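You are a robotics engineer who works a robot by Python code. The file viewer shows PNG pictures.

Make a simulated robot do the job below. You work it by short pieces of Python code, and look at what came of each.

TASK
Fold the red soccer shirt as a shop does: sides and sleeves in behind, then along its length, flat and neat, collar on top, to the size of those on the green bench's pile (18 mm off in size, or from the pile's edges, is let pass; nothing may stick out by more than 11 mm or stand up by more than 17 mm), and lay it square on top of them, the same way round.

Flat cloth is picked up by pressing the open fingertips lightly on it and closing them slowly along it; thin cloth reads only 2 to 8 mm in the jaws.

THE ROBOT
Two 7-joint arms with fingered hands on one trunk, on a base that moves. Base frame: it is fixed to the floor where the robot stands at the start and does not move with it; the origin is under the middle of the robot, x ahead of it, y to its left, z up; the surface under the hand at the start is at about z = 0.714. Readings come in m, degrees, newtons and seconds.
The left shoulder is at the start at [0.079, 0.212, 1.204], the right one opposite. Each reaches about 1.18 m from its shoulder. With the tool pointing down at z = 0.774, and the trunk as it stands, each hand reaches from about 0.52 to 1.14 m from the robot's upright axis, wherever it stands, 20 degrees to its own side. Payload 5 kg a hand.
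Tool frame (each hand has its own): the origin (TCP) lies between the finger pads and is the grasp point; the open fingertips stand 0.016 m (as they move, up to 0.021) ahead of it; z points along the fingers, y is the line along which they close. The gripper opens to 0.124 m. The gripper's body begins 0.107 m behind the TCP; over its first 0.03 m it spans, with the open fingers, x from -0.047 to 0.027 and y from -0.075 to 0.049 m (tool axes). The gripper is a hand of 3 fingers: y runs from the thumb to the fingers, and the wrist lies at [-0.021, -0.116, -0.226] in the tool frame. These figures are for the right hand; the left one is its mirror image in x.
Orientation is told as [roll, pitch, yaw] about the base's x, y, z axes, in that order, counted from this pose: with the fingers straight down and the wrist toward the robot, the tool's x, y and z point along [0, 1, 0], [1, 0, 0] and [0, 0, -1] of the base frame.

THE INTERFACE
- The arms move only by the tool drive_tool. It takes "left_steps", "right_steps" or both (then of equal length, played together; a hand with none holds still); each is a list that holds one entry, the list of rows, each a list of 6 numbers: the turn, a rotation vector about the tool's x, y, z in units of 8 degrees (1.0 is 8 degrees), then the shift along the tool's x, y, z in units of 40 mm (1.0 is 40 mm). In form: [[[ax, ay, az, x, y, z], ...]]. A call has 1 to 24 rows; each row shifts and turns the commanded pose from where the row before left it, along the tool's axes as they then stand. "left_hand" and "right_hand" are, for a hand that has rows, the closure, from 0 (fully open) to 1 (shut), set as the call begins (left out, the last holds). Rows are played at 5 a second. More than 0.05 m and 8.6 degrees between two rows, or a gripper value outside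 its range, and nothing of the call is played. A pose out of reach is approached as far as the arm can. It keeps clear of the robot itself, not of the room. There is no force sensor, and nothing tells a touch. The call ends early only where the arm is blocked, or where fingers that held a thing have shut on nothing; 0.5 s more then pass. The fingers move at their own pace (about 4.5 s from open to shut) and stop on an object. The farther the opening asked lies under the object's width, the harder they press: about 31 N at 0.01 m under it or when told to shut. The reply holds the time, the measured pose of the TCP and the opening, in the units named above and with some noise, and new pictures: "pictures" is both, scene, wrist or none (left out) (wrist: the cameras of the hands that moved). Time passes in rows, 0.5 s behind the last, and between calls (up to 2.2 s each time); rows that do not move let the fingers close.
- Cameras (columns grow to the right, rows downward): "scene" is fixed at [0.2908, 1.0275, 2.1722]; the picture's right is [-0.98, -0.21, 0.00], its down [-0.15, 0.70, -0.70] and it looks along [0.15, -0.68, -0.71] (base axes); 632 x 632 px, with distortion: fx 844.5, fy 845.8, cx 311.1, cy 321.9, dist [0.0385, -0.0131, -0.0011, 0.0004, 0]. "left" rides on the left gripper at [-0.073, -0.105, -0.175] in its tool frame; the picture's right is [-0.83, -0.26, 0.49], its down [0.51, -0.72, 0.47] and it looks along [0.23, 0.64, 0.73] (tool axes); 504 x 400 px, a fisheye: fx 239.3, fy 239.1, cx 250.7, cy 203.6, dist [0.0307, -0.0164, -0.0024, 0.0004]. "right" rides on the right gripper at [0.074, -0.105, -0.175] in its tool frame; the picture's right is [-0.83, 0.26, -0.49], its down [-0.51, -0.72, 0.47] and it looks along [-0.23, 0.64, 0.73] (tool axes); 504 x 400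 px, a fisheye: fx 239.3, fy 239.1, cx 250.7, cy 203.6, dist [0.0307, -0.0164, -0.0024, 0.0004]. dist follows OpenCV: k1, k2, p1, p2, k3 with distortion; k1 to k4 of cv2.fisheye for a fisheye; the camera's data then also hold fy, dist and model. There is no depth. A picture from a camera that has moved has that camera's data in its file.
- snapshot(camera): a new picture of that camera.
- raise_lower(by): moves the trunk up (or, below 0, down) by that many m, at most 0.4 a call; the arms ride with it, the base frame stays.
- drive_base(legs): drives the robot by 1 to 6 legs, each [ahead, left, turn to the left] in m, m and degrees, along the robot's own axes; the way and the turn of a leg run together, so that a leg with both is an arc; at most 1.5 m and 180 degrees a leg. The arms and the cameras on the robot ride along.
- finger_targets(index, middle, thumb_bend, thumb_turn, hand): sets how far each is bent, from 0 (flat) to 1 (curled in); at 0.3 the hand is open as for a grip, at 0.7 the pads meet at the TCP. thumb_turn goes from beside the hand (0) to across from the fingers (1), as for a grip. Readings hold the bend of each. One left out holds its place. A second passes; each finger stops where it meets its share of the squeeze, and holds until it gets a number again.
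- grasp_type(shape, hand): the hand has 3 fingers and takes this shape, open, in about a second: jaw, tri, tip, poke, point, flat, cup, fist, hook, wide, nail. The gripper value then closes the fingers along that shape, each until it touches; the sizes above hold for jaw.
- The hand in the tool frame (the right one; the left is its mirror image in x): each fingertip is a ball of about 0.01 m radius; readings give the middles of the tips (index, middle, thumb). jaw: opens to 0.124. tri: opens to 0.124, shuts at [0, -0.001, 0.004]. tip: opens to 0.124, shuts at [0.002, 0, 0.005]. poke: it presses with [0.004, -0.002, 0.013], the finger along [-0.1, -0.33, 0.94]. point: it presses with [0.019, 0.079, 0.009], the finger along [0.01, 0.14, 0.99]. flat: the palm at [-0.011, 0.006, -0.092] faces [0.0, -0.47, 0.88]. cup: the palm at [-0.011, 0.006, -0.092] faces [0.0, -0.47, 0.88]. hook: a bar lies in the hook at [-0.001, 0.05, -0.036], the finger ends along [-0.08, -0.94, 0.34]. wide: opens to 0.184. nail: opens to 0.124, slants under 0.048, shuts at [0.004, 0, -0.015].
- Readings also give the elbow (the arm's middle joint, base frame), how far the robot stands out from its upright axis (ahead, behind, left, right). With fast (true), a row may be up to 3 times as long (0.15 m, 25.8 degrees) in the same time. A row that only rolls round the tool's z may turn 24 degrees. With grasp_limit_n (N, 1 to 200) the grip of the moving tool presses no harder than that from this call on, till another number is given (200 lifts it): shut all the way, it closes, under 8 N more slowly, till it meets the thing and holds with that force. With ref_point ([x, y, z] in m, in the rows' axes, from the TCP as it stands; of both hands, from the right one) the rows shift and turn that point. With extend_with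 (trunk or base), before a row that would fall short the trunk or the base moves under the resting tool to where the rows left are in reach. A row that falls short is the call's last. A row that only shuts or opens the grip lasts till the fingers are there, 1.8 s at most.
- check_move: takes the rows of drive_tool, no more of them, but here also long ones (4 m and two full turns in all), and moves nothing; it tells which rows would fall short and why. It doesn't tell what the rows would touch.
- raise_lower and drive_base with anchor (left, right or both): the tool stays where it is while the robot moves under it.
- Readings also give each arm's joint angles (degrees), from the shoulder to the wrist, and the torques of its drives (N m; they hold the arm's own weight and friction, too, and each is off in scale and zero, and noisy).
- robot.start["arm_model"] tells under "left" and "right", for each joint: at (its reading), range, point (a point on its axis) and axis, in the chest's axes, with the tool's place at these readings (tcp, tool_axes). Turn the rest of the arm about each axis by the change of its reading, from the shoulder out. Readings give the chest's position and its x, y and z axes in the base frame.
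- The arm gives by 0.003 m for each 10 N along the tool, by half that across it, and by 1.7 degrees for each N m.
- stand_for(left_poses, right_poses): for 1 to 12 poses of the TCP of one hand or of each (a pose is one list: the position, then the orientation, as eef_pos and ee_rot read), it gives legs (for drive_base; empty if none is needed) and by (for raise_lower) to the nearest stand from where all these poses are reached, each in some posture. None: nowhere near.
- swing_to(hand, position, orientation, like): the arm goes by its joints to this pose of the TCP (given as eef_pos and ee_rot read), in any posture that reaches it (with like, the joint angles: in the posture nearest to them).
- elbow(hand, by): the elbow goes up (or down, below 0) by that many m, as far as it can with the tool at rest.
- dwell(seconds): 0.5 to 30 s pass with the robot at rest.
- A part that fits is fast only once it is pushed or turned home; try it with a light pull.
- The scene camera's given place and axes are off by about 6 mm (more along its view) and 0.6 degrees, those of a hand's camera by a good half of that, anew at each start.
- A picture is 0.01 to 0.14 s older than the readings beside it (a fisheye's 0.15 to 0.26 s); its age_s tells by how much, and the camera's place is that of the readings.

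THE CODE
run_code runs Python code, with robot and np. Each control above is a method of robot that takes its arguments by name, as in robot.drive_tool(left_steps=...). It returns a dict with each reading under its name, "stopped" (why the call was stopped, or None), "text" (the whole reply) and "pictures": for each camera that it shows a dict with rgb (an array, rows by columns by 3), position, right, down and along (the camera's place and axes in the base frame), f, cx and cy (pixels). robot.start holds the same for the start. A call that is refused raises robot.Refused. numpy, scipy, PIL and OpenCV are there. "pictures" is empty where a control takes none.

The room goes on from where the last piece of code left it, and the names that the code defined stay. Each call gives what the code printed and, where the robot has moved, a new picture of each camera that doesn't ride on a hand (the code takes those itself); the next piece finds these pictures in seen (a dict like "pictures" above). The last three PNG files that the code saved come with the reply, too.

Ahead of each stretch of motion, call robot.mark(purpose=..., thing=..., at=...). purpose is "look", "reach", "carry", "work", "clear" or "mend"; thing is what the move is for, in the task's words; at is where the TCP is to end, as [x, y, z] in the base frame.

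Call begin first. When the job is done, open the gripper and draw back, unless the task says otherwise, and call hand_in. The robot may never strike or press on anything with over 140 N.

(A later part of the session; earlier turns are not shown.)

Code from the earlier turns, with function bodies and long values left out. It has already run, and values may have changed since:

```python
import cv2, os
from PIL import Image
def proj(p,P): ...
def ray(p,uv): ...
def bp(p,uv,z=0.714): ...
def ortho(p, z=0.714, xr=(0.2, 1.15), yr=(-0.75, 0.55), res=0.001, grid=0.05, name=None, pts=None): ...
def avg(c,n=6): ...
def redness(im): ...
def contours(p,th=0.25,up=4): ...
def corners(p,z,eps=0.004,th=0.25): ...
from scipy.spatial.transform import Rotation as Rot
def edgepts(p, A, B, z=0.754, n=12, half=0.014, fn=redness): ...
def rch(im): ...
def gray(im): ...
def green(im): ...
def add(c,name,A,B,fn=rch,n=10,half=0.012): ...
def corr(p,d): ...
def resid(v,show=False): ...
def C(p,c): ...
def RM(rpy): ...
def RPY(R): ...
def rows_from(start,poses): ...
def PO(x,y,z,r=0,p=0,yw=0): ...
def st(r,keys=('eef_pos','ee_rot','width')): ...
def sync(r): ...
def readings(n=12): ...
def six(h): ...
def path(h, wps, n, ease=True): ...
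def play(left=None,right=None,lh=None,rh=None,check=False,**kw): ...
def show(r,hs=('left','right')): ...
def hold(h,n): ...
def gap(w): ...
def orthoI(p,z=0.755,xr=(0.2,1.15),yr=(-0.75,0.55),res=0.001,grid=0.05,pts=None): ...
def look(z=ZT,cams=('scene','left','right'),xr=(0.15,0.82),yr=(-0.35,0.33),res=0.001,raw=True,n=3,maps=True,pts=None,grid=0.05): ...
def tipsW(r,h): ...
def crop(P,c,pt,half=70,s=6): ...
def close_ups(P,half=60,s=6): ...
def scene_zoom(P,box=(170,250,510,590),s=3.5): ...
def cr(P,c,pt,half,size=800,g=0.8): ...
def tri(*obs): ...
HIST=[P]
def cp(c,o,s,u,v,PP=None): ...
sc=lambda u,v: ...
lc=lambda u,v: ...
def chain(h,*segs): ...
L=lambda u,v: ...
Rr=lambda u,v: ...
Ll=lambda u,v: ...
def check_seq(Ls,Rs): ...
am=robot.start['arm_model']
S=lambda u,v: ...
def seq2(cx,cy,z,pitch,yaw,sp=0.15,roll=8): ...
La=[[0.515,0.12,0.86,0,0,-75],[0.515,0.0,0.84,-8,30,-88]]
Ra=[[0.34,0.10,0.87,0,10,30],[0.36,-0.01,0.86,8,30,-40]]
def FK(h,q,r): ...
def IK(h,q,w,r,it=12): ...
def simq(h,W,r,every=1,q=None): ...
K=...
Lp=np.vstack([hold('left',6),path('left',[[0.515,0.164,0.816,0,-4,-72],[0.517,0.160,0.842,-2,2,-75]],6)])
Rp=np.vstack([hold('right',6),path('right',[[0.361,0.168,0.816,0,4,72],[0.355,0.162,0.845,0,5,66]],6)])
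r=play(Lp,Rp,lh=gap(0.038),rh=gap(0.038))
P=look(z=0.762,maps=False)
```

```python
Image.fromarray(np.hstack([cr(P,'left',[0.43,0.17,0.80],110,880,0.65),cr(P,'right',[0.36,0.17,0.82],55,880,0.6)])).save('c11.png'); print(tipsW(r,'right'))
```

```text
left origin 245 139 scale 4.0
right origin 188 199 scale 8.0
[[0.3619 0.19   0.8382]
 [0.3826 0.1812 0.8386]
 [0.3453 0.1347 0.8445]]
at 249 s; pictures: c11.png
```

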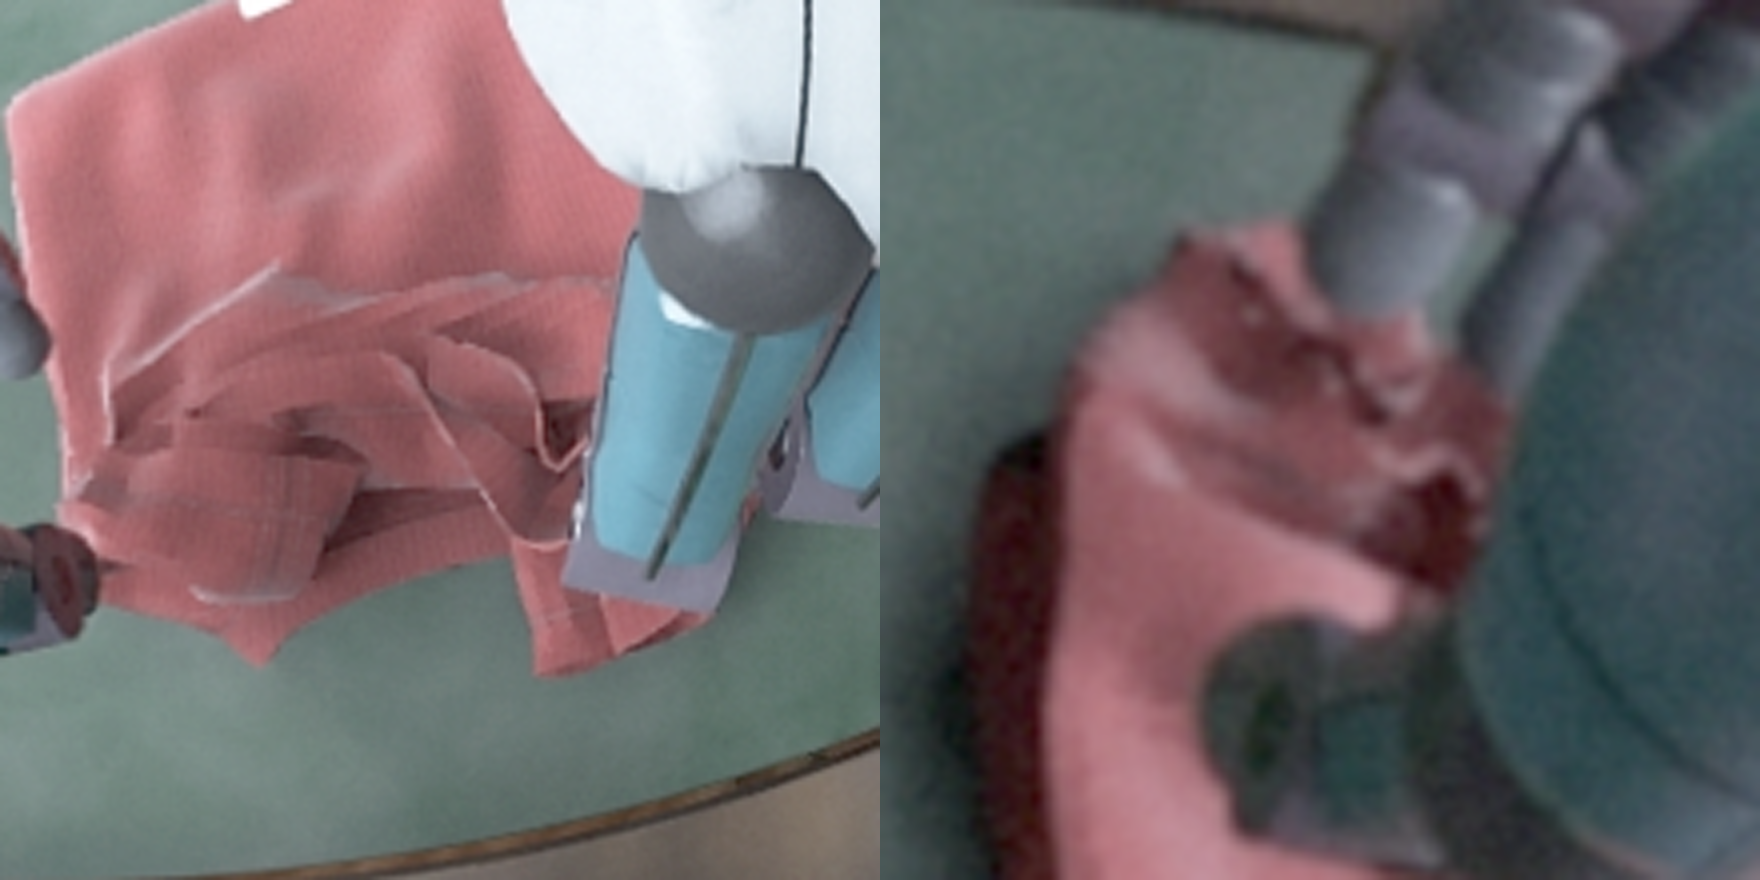

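```python
L=lambda u,v: cp('left',(245,139),4,u,v); Rr=lambda u,v: cp('right',(188,199),8,u-880,v)
for a in [(540,672),(610,655),(700,622)]:
    for b in [(1190,235),(1275,222),(1415,315),(1080,365)]:
        X,e=tri(L(*a),Rr(*b)); print(a,b,X.round(3),e)
t=tipsW(r,'right'); print([( (proj(P['left'],q)-[245,139])*4).round() for q in t],[( (proj(P['right'],q)-[188,199])*8+[880,0]).round() for q in t])
Image.fromarray(np.hstack([cr(P,'scene',[0.38,0.17,0.81],40,800,0.65),cr(P,'left',[0.37,0.19,0.82],50,800,0.6)])).save('c12.png')
```

```text
(540, 672) (1190, 235) [0.404 0.233 0.703] [11.5, 9.6]
(540, 672) (1275, 222) [0.408 0.231 0.725] [8.7, 7.0]
(540, 672) (1415, 315) [0.418 0.221 0.74 ] [3.6, 2.9]
(540, 672) (1080, 365) [0.402 0.227 0.635] [8.1, 7.1]
(610, 655) (1190, 235) [0.389 0.229 0.723] [6.0, 5.1]
(610, 655) (1275, 222) [0.394 0.228 0.744] [3.2, 2.6]
(610, 655) (1415, 315) [0.403 0.218 0.761] [8.9, 7.2]
(610, 655) (1080, 365) [0.385 0.223 0.667] [2.7, 2.4]
(700, 622) (1190, 235) [0.372 0.223 0.753] [0.4, 0.3]
(700, 622) (1275, 222) [0.377 0.222 0.771] [3.1, 2.6]
(700, 622) (1415, 315) [0.386 0.213 0.788] [15.3, 12.4]
(700, 622) (1080, 365) [0.365 0.217 0.709] [3.7, 3.3]
[array([771., 379.]), array([664., 368.]), array([742., 110.])] [array([1387.,  240.]), array([1542.,  322.]), array([1313.,  696.])]
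scene origin 325 462 scale 10.0
left origin 375 194 scale 8.0
at 249 s; pictures: c12.png
```

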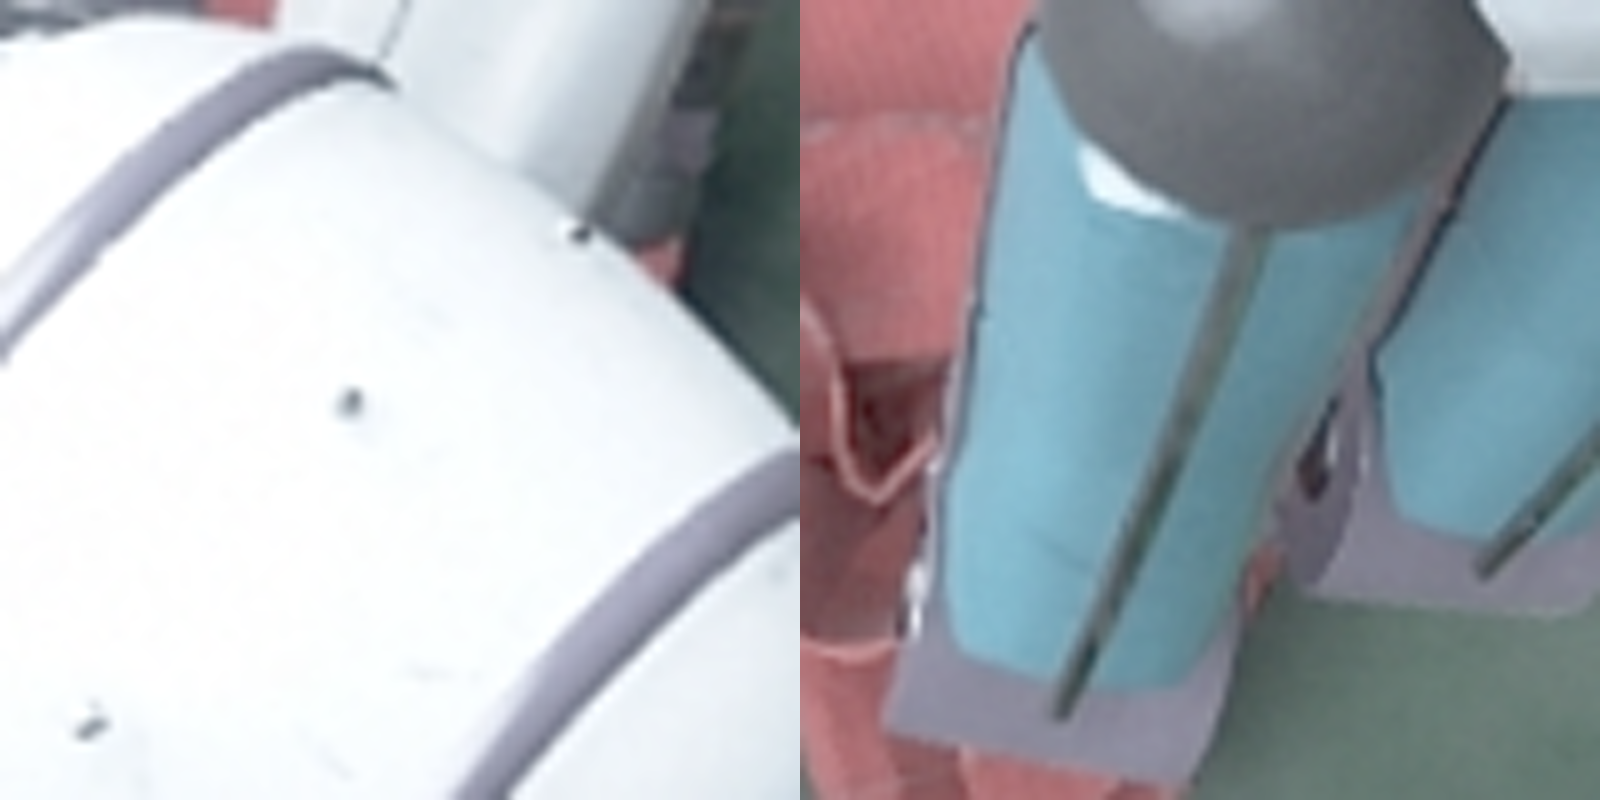

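```python
def spheres(h,w):
    p,Rt=PO(*w); s=1 if h=='right' else -1
    S=[([0,0.03,0],0.015),([0,-0.03,0],0.012),([0,0.06,-0.05],0.028),([-0.003,0.035,-0.095],0.033),([-0.008,-0.01,-0.13],0.035),([-0.015,-0.06,-0.17],0.04),([-0.021,-0.116,-0.226],0.06),([0,-0.055,-0.07],0.025),([0.074,-0.105,-0.175],0.022),([0.04,-0.09,-0.18],0.012)]
    return np.array([p+Rt@np.array([s*c[0],c[1],c[2]]) for c,_ in S]),np.array([x for _,x in S])
def clear(Lp,Rp):
    out=[]
    for a,b in zip(Lp,Rp):
        A,ra=spheres('left',a); B,rb=spheres('right',b); D=np.linalg.norm(A[:,None]-B[None],axis=2)-ra[:,None]-rb[None]
        out.append(round(D.min(),3))
    return out
Lp=chain('left',([[0.53,0.11,0.855,-6,12,-82],[0.53,0.03,0.85,-9,20,-89],[0.515,0.015,0.83,-9,22,-90]],24))
Rp=chain('right',([[0.325,0.11,0.865,2,10,25],[0.32,0.03,0.865,6,22,-35],[0.345,-0.005,0.85,8,29,-70],[0.366,-0.01,0.83,8,32,-82]],24))
print(clear(Lp,Rp)); play(Lp,Rp,check=True); simq('right',Rp,r,4);
```

```text
[np.float64(0.055), np.float64(0.059), np.float64(0.063), np.float64(0.068), np.float64(0.074), np.float64(0.079), np.float64(0.085), np.float64(0.09), np.float64(0.095), np.float64(0.099), np.float64(0.104), np.float64(0.101), np.float64(0.1), np.float64(0.102), np.float64(0.105), np.float64(0.105), np.float64(0.093), np.float64(0.082), np.float64(0.072), np.float64(0.061), np.float64(0.052), np.float64(0.044), np.float64(0.037), np.float64(0.033)]
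left_steps max step 0.01 1.6
right_steps max step 0.011 8.3
['every row is in reach']
right [ 0.352  0.158  0.847  0.143  5.317 62.6  ] q [ 67.  20. -68. 105.  46. -71.  10.] e 0.0 elb [ 0.17 -0.34  1.01] wr [0.33 0.06 1.08]
right [ 0.334  0.133  0.86   1.053  7.518 42.937] q [ 64.  21. -66. 111.  36. -81.  31.] e 0.0 elb [ 0.15 -0.35  0.99] wr [0.29 0.06 1.1 ]
right [ 0.324  0.097  0.865  2.573 11.575 15.409] q [ 59.  20. -62. 115.  27. -96.  55.] e 0.0 elb [ 0.13 -0.35  0.97] wr [0.27 0.05 1.11]
right [  0.321   0.054   0.865   4.732  17.972 -15.913] q [  53.   19.  -54.  117.   23. -109.   78.] e 0.0 elb [ 0.09 -0.34  0.94] wr [0.27 0.03 1.11]
right [  0.323   0.017   0.863   6.78   24.126 -45.941] q [  50.   21.  -49.  118.   26. -115.  106.] e 0.004 elb [ 0.08 -0.35  0.93] wr [ 0.28 -0.01  1.11]
right [  0.345  -0.005   0.85    8.     28.985 -69.934] q [  50.   23.  -48.  116.   30. -115.  129.] e 0.001 elb [ 0.07 -0.37  0.94] wr [ 0.3  -0.03  1.1 ]
right [  0.366  -0.01    0.83    8.     32.    -82.   ] q [  48.   21.  -45.  112.   28. -114.  137.] e 0.0 elb [ 0.06 -0.36  0.92] wr [ 0.32 -0.04  1.08]
at 249 s; pictures: scene
```

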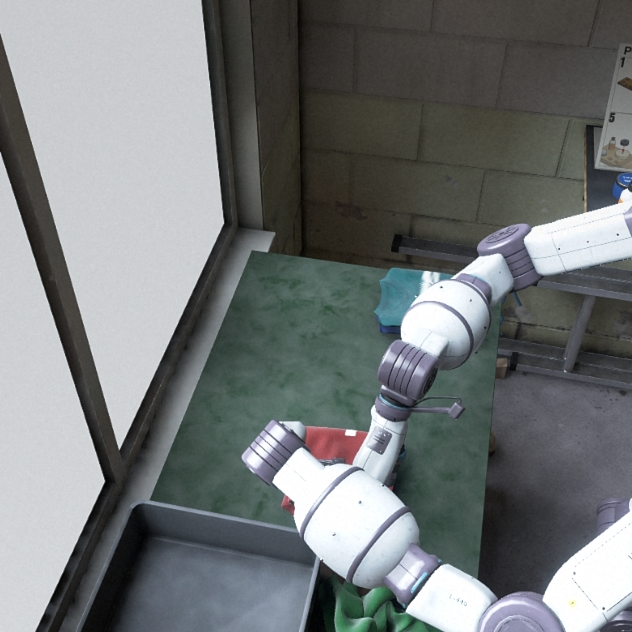

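```python
robot.mark(purpose='reach',thing='folded red shirt (fold end)',at=[0.512,0.015,0.78])
r=play(Lp,Rp); show(r)
P=look(z=0.762,maps=False); scene_zoom(P)
Image.fromarray(np.hstack([orthoI(P[c],0.775,(0.28,0.62),(-0.12,0.27),0.00065,0.02) for c in ('scene','left','right')])).save('m9.png')
```

```text
t 253.7 None
left cmd [0.515 0.015 0.83 ] [ -9.  22. -90.] | is [0.5156, 0.0159, 0.8306] [-8.7, 21.8, -90.0] w 0.0381
   tips [[-0.0079, 0.0278, 0.0051], [0.0159, 0.0287, 0.005], [0.0006, -0.0311, 0.0036]] bend [0.58, 0.58, 0.58, 1.0]
   q [77.0, 16.8, -61.4, 68.3, 70.7, -87.9, -43.0] tau [35.75, 0.78, 14.85, 6.44, 0.47, 0.06, 0.28] elb [0.2252, 0.319, 1.0741]
right cmd [ 0.366 -0.01   0.83 ] [  8.  32. -82.] | is [0.3677, -0.0105, 0.8303] [8.0, 31.9, -82.0] w 0.0397
   tips [[0.0077, 0.0277, 0.0043], [-0.0148, 0.0281, 0.0039], [0.0003, -0.0299, 0.003]] bend [0.58, 0.58, 0.56, 1.0]
   q [52.1, 24.5, -50.1, 111.9, 33.9, -110.7, 142.4] tau [28.45, 2.61, 11.97, 11.68, -0.63, 0.23, -0.02] elb [0.0799, -0.385, 0.9458]
at 254 s; pictures: scene, hands.png, zoom.png, m9.png
```

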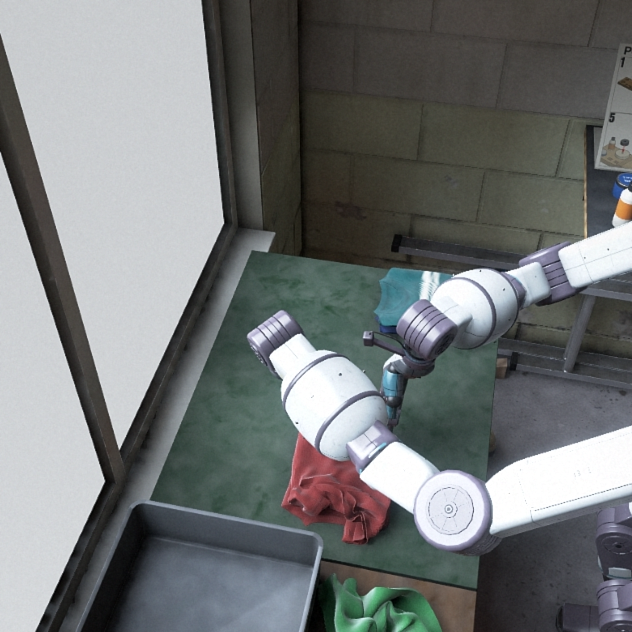

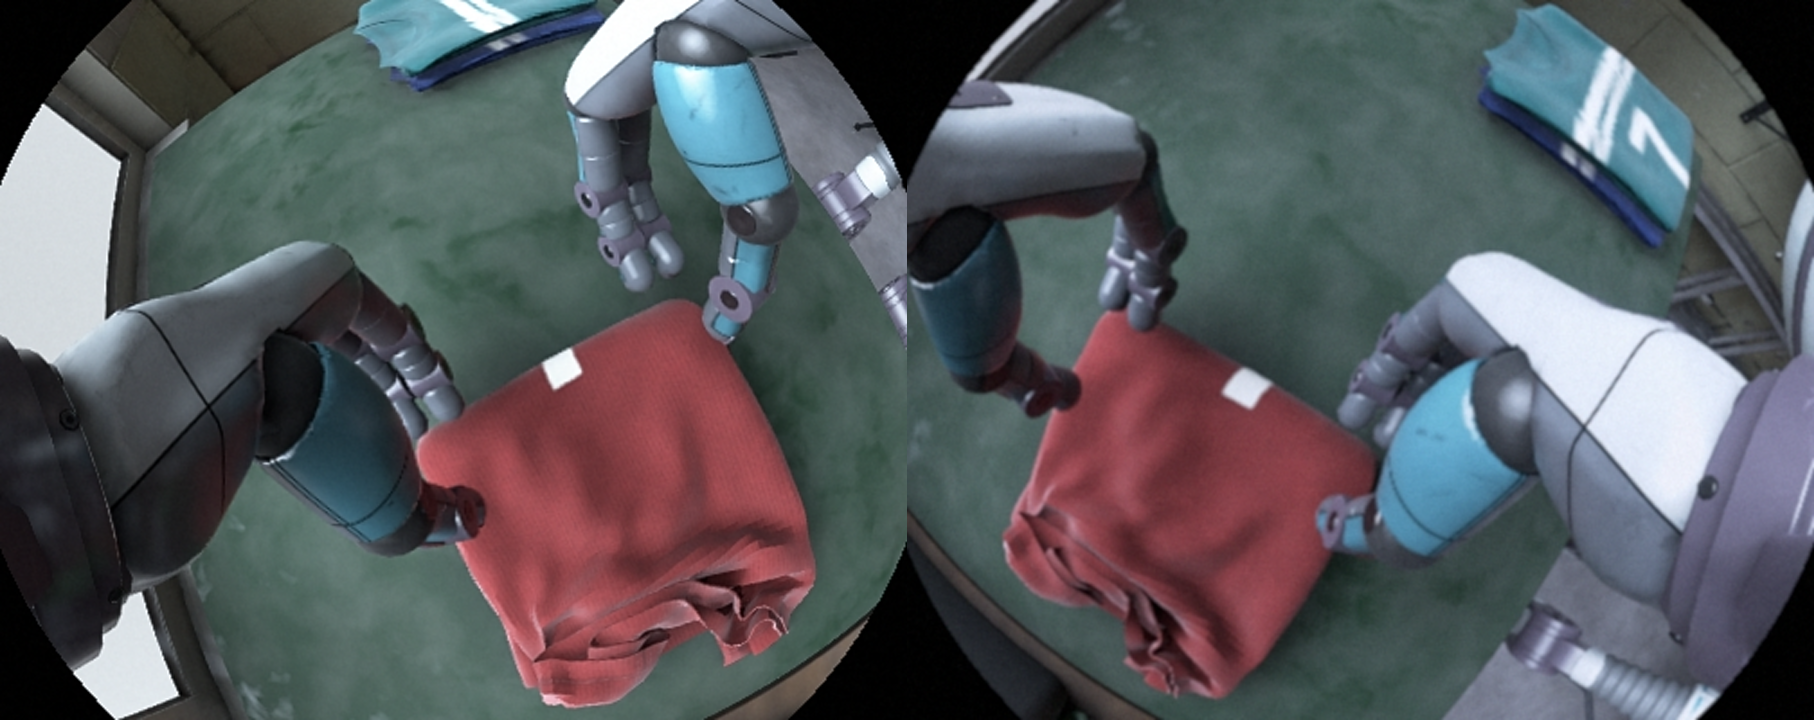

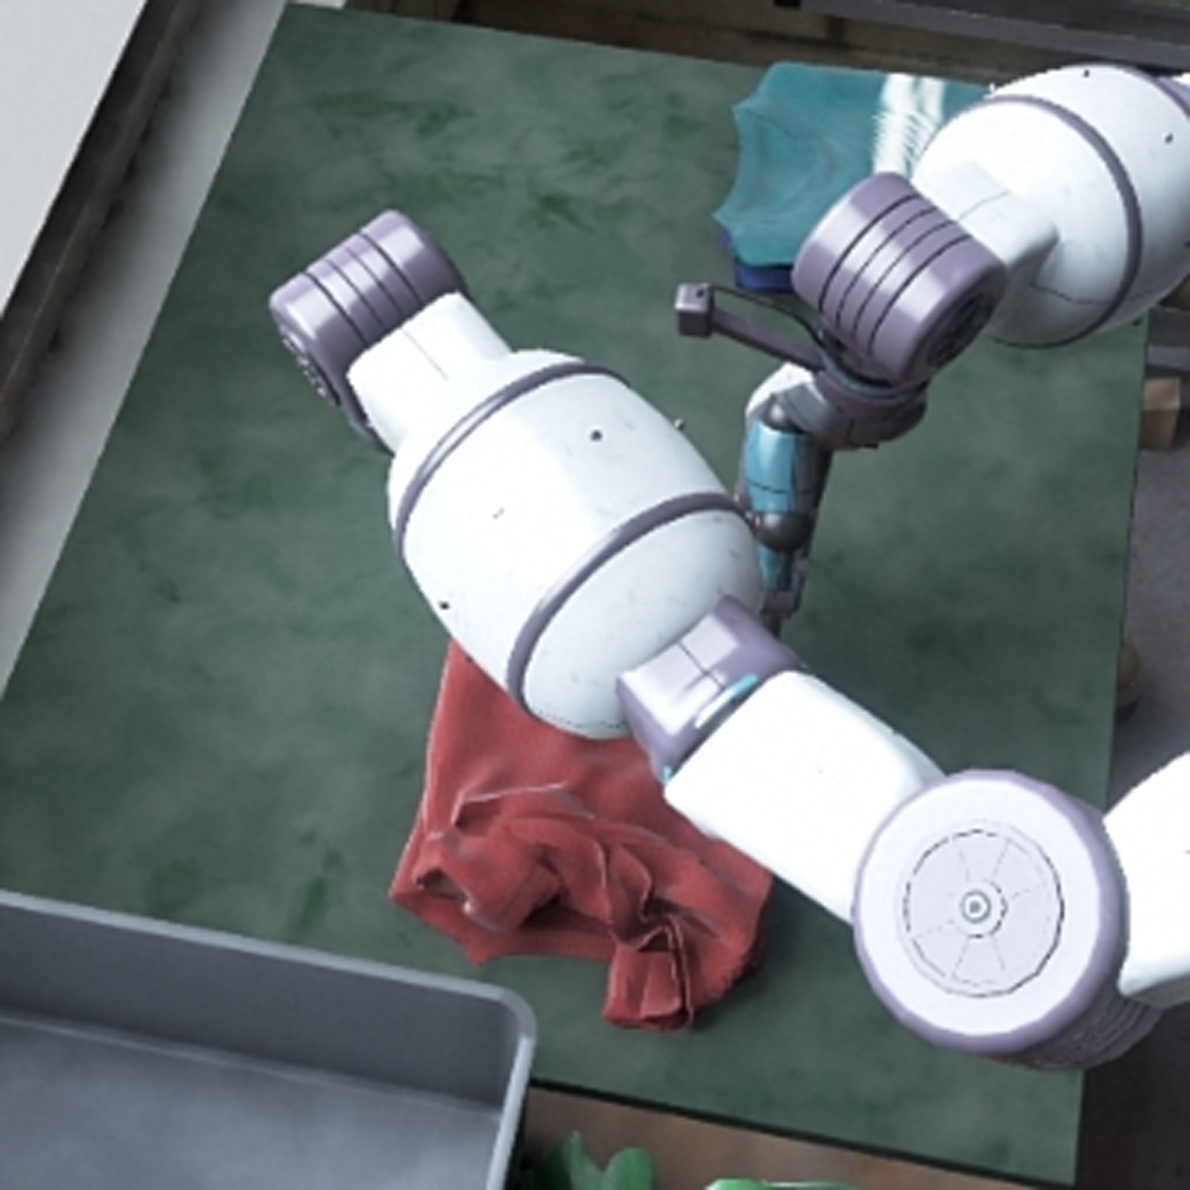

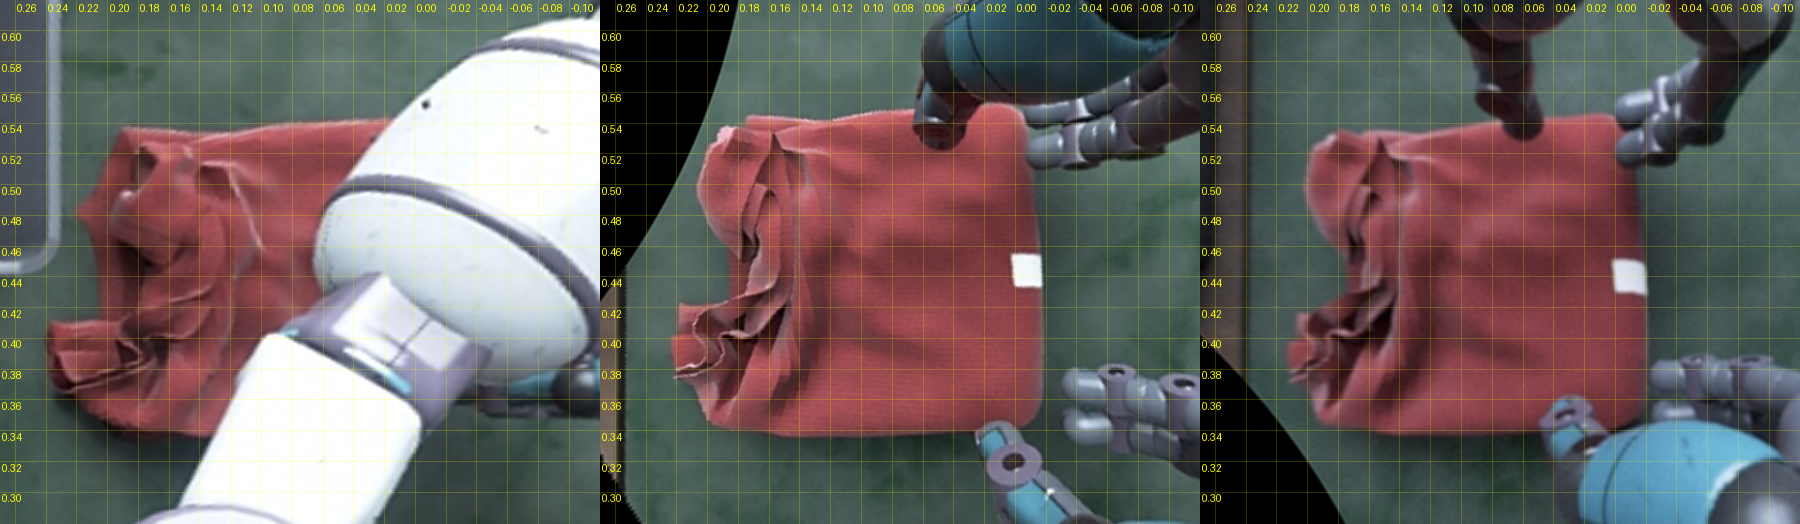

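```python
Pprev=HIST[-2] if False else None
a=cr(P,'left',[0.44,0.0,0.785],30,600); b=cr(P,'right',[0.44,0.0,0.785],30,600)
Image.fromarray(np.hstack([a,b])).save('c13.png')
print(P['left']['position'],P['right']['position'])
def patch(p,c0,half=25):
    u,v=proj(p,np.array(c0)).round().astype(int); im=p['rgb'][v-half:v+half,u-half:u+half].astype(float)
    g=cv2.resize(im[...,1],None,fx=8,fy=8,interpolation=cv2.INTER_CUBIC); m=(g>(g.max()+np.median(g))/2+10).astype(np.uint8)
    n,lab,st,cen=cv2.connectedComponentsWithStats(m); k=1+np.argmax(st[1:,4]); return p,(cen[k]+0.5)/8-0.5+[u-half,v-half]
print(tri(patch(P['left'],[0.44,0,0.785]),patch(P['right'],[0.44,0,0.785])))
print(type(HIST[-1]), HIST[-1].keys() if isinstance(HIST[-1],dict) else len(HIST[-1]))
```

```text
left origin 289 176 scale 10.0
right origin 153 192 scale 10.0
[0.4731 0.0471 1.0406] [ 0.4152 -0.0136  1.0393]
(array([ 0.4424, -0.0093,  0.7617]), [0.8, 0.9])
<class 'dict'> dict_keys(['scene', 'left', 'right'])
at 254 s; pictures: c13.png
```

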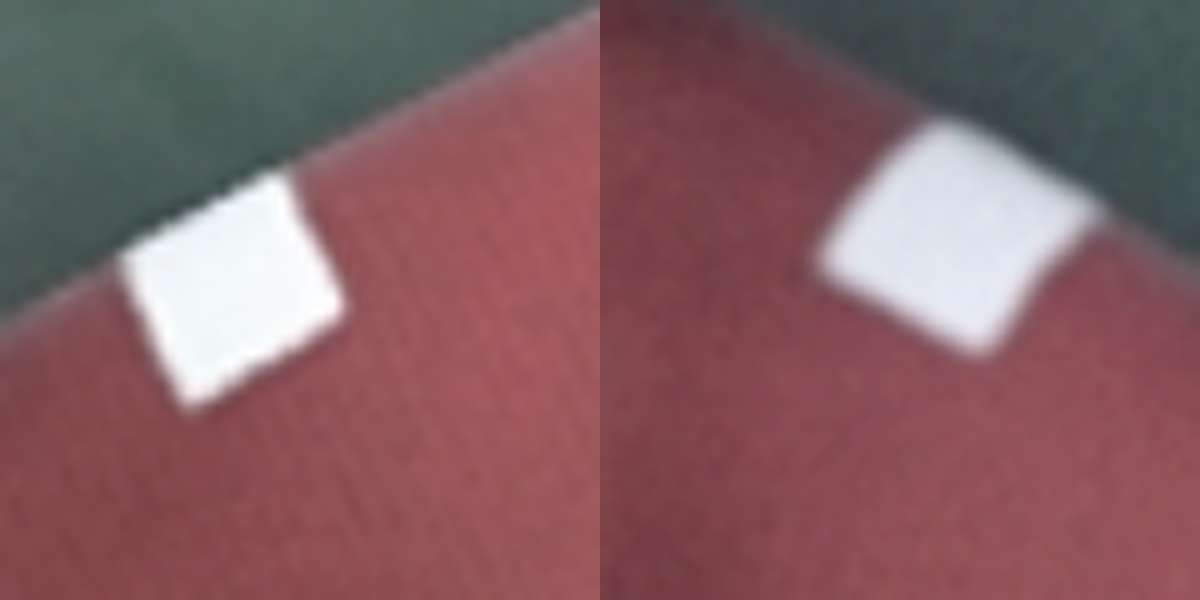

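```python
Lp=chain('left',([[0.514,0.011,0.7845,-9,20,-89]],7))
Rp=chain('right',([[0.369,-0.011,0.785,8,28,-84]],7))
print(min(clear(Lp,Rp))); play(Lp,Rp,check=True)
r=play(Lp,Rp,lh=gap(0.042),rh=gap(0.031)); show(r); print(tipsW(r,'left'),tipsW(r,'right'))
P=look(z=0.762,maps=False)
Image.fromarray(np.vstack([np.hstack([cr(P,'left',[0.514,0.01,0.78],65,650),cr(P,'right',[0.369,-0.01,0.78],65,650,0.65)]),np.hstack([cr(P,'right',[0.514,0.01,0.79],65,650,0.65),cr(P,'left',[0.369,-0.01,0.79],65,650)])])).save('c14.png')
```

```text
0.024
left_steps max step 0.008 0.4
right_steps max step 0.008 0.8
['every row is in reach']
t 255.6 None
left cmd [0.514  0.011  0.7845] [ -9.  20. -89.] | is [0.5142, 0.0107, 0.7868] [-8.8, 19.9, -89.2] w 0.0406
   tips [[-0.0073, 0.0299, 0.0049], [0.0165, 0.028, 0.0029], [-0.0003, -0.0326, 0.0028]] bend [0.56, 0.59, 0.57, 1.0]
   q [75.0, 16.1, -62.0, 65.1, 70.8, -83.5, -45.1] tau [32.73, 2.3, 12.66, 6.46, 0.14, 0.22, 0.28] elb [0.218, 0.313, 1.058]
right cmd [ 0.369 -0.011  0.785] [  8.  28. -84.] | is [0.3702, -0.0111, 0.7852] [8.1, 28.3, -83.9] w 0.0301
   tips [[0.0081, 0.0243, 0.0047], [-0.0159, 0.025, 0.004], [-0.0005, -0.0254, 0.0038]] bend [0.61, 0.61, 0.6, 1.0]
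   q [50.8, 23.2, -53.0, 107.9, 28.6, -109.1, 143.3] tau [28.22, 2.42, 11.87, 12.28, -0.64, 0.18, -0.05] elb [0.0731, -0.375, 0.936]
[[ 0.5066 -0.0163  0.7731]
 [ 0.5304 -0.0136  0.7722]
 [ 0.513   0.0423  0.7953]] [[ 0.3809 -0.0298  0.7706]
 [ 0.3571 -0.0317  0.7679]
 [ 0.3677  0.0129  0.7939]]
left origin 188 181 scale 5.0
right origin 187 192 scale 5.0
right origin 39 126 scale 5.0
left origin 319 96 scale 5.0
at 256 s; pictures: scene, hands.png, c14.png
```

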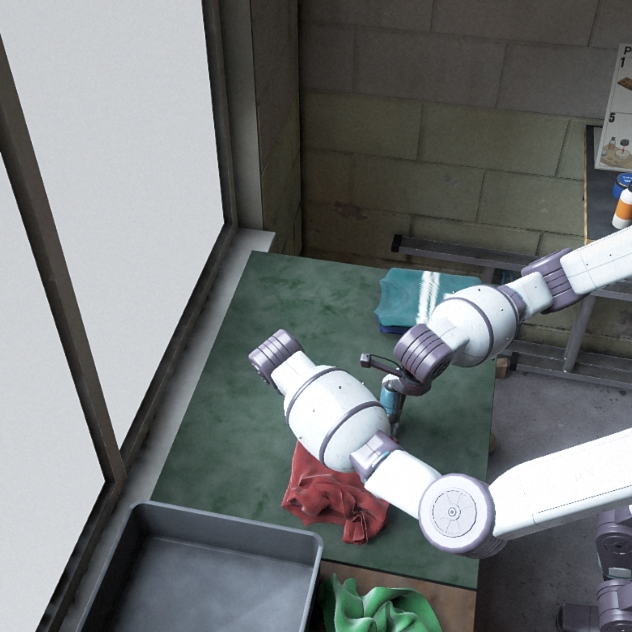

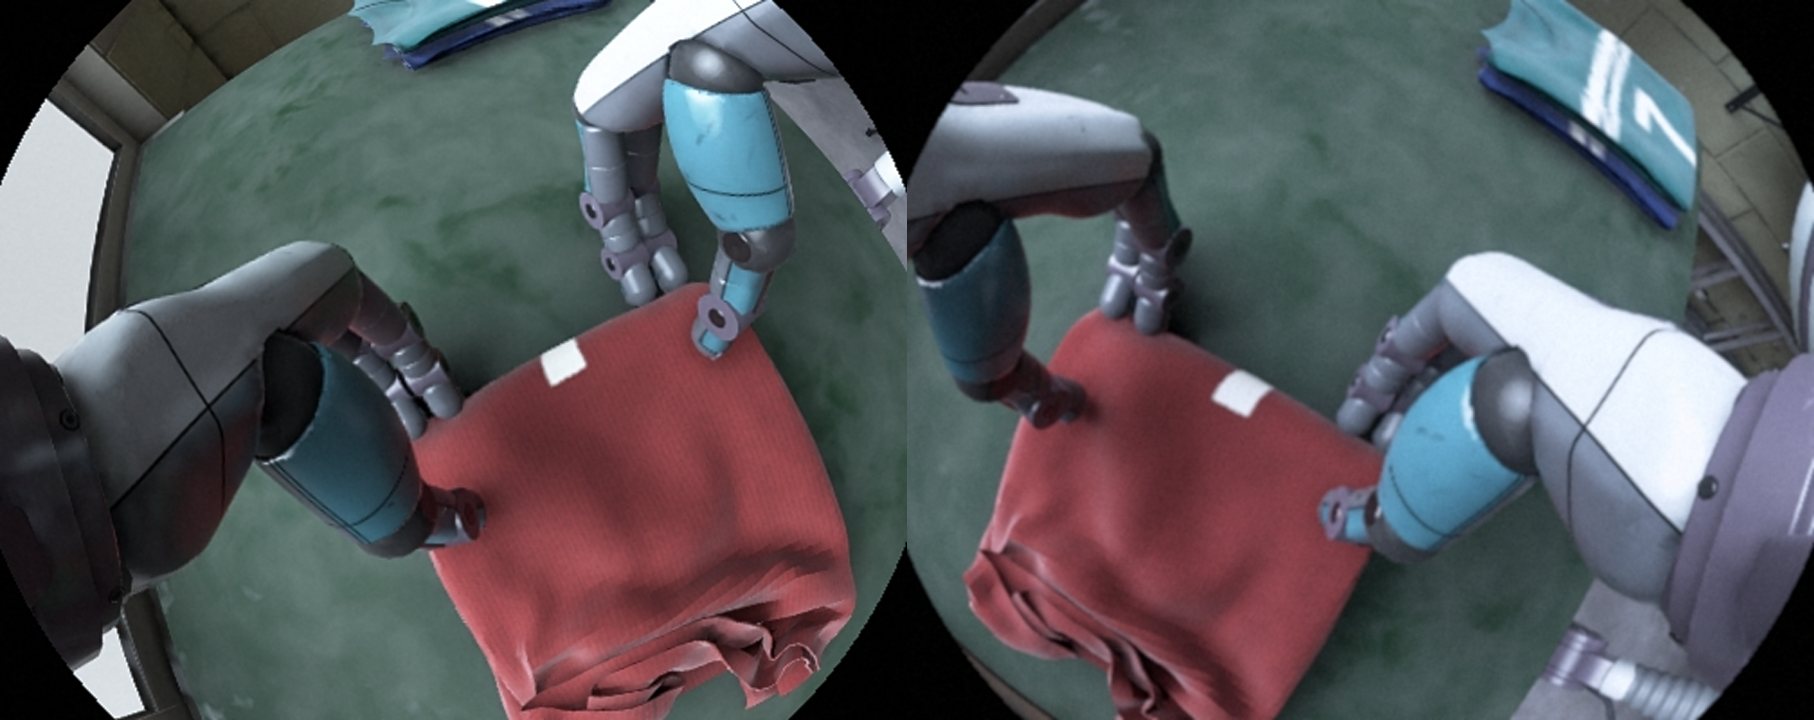

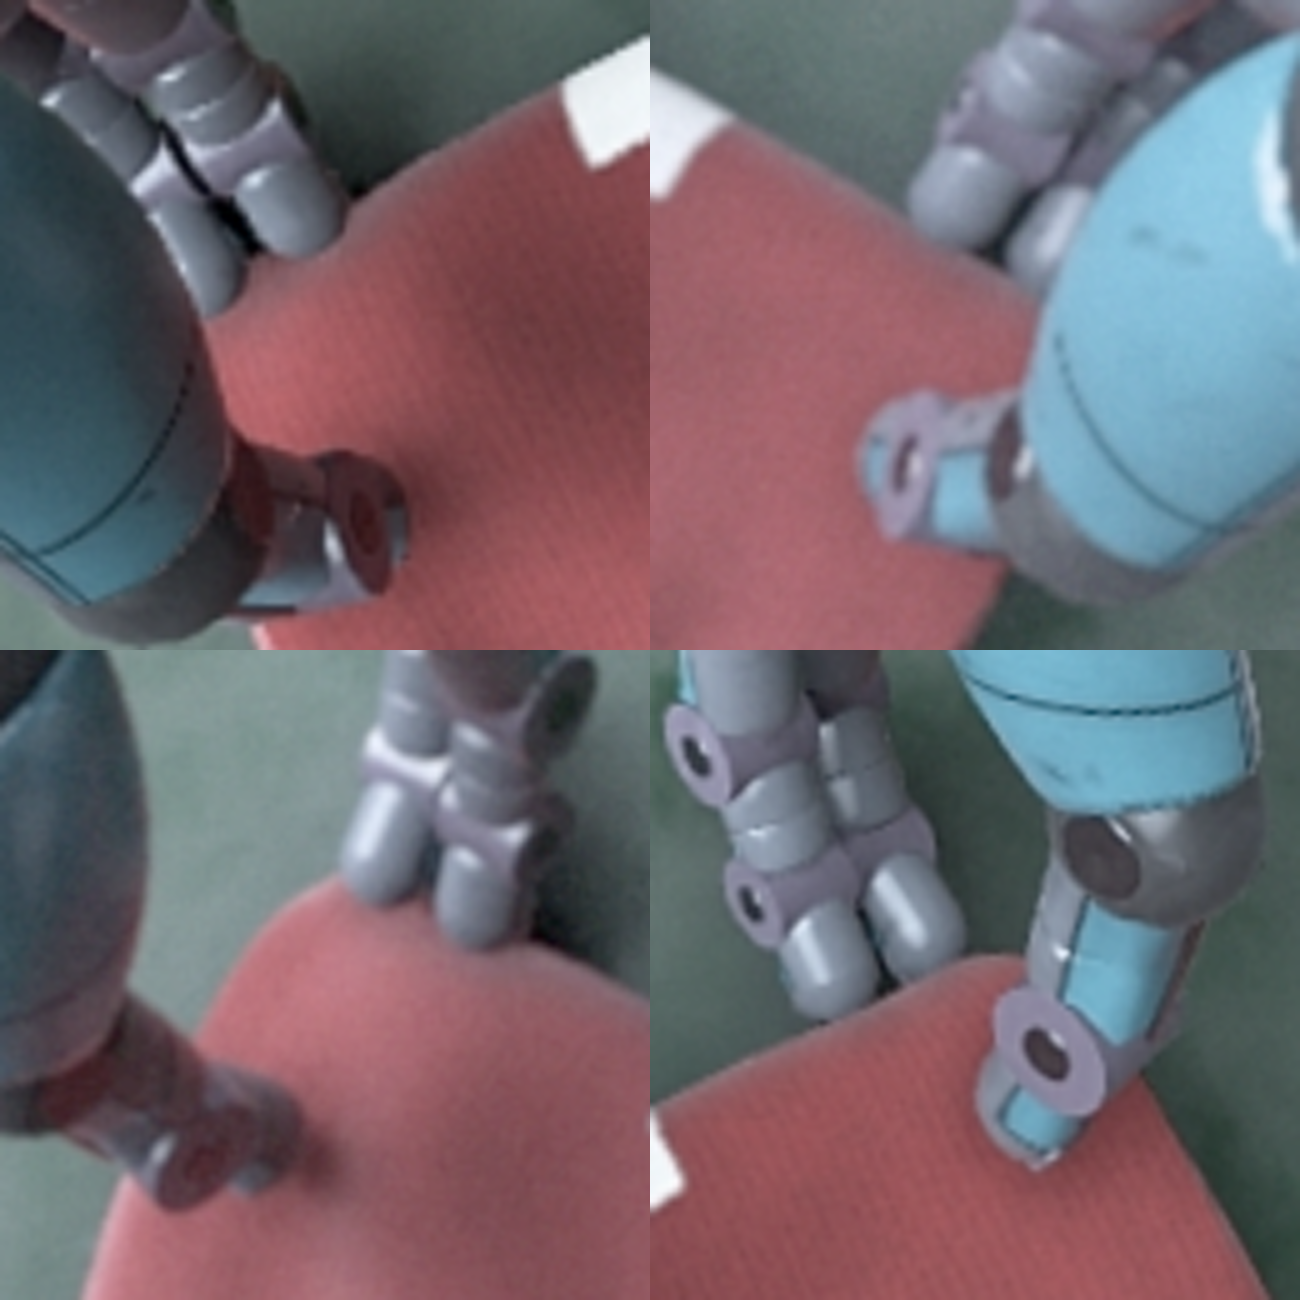

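```python
Lp=chain('left',([[0.514,0.011,0.783,-9,15,-89]],2,False),([[0.514,0.011,0.7815,-9,15,-89]],6,False)); Lp=np.vstack([Lp,Lp[-1:]])
Rp=chain('right',([[0.369,-0.010,0.7825,8,24,-84]],2,False),([[0.369,-0.010,0.781,8,24,-84]],6,False)); Rp=np.vstack([Rp,Rp[-1:]])
r=play(Lp,Rp,lh=1.0,rh=1.0); show(r)
P=look(z=0.762,maps=False)
Image.fromarray(np.vstack([np.hstack([cr(P,'left',[0.514,0.01,0.78],65,650),cr(P,'right',[0.369,-0.01,0.78],65,650,0.65)]),np.hstack([cr(P,'right',[0.514,0.01,0.79],65,650,0.65),cr(P,'left',[0.369,-0.01,0.79],65,650)])])).save('c15.png')
```

```text
t 257.9 None
left cmd [0.514  0.011  0.7815] [ -9.  15. -89.] | is [0.5134, 0.0107, 0.7835] [-8.7, 14.9, -88.9] w 0.0
   tips [[-0.0093, 0.0036, 0.0059], [0.0155, 0.0029, 0.0045], [-0.0001, -0.0129, 0.0043]] bend [0.69, 0.71, 0.7, 1.0]
   q [73.0, 17.4, -59.6, 65.8, 73.3, -81.1, -47.6] tau [32.79, 1.85, 12.12, 6.38, 0.21, -0.06, 0.38] elb [0.208, 0.3242, 1.049]
right cmd [ 0.369 -0.01   0.781] [  8.  24. -84.] | is [0.371, -0.0102, 0.7819] [8.3, 24.0, -83.7] w 0.0
   tips [[0.0078, 0.007, 0.0058], [-0.0189, 0.0031, 0.0035], [0.0011, -0.0123, 0.0049]] bend [0.69, 0.71, 0.7, 1.0]
   q [52.3, 22.3, -55.9, 106.7, 26.3, -111.5, 144.1] tau [27.98, 1.89, 11.05, 11.04, -0.52, -0.07, 0.07] elb [0.0831, -0.366, 0.941]
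left origin 186 181 scale 5.0
right origin 189 192 scale 5.0
right origin 39 124 scale 5.0
left origin 318 95 scale 5.0
at 258 s; pictures: scene, hands.png, c15.png
```

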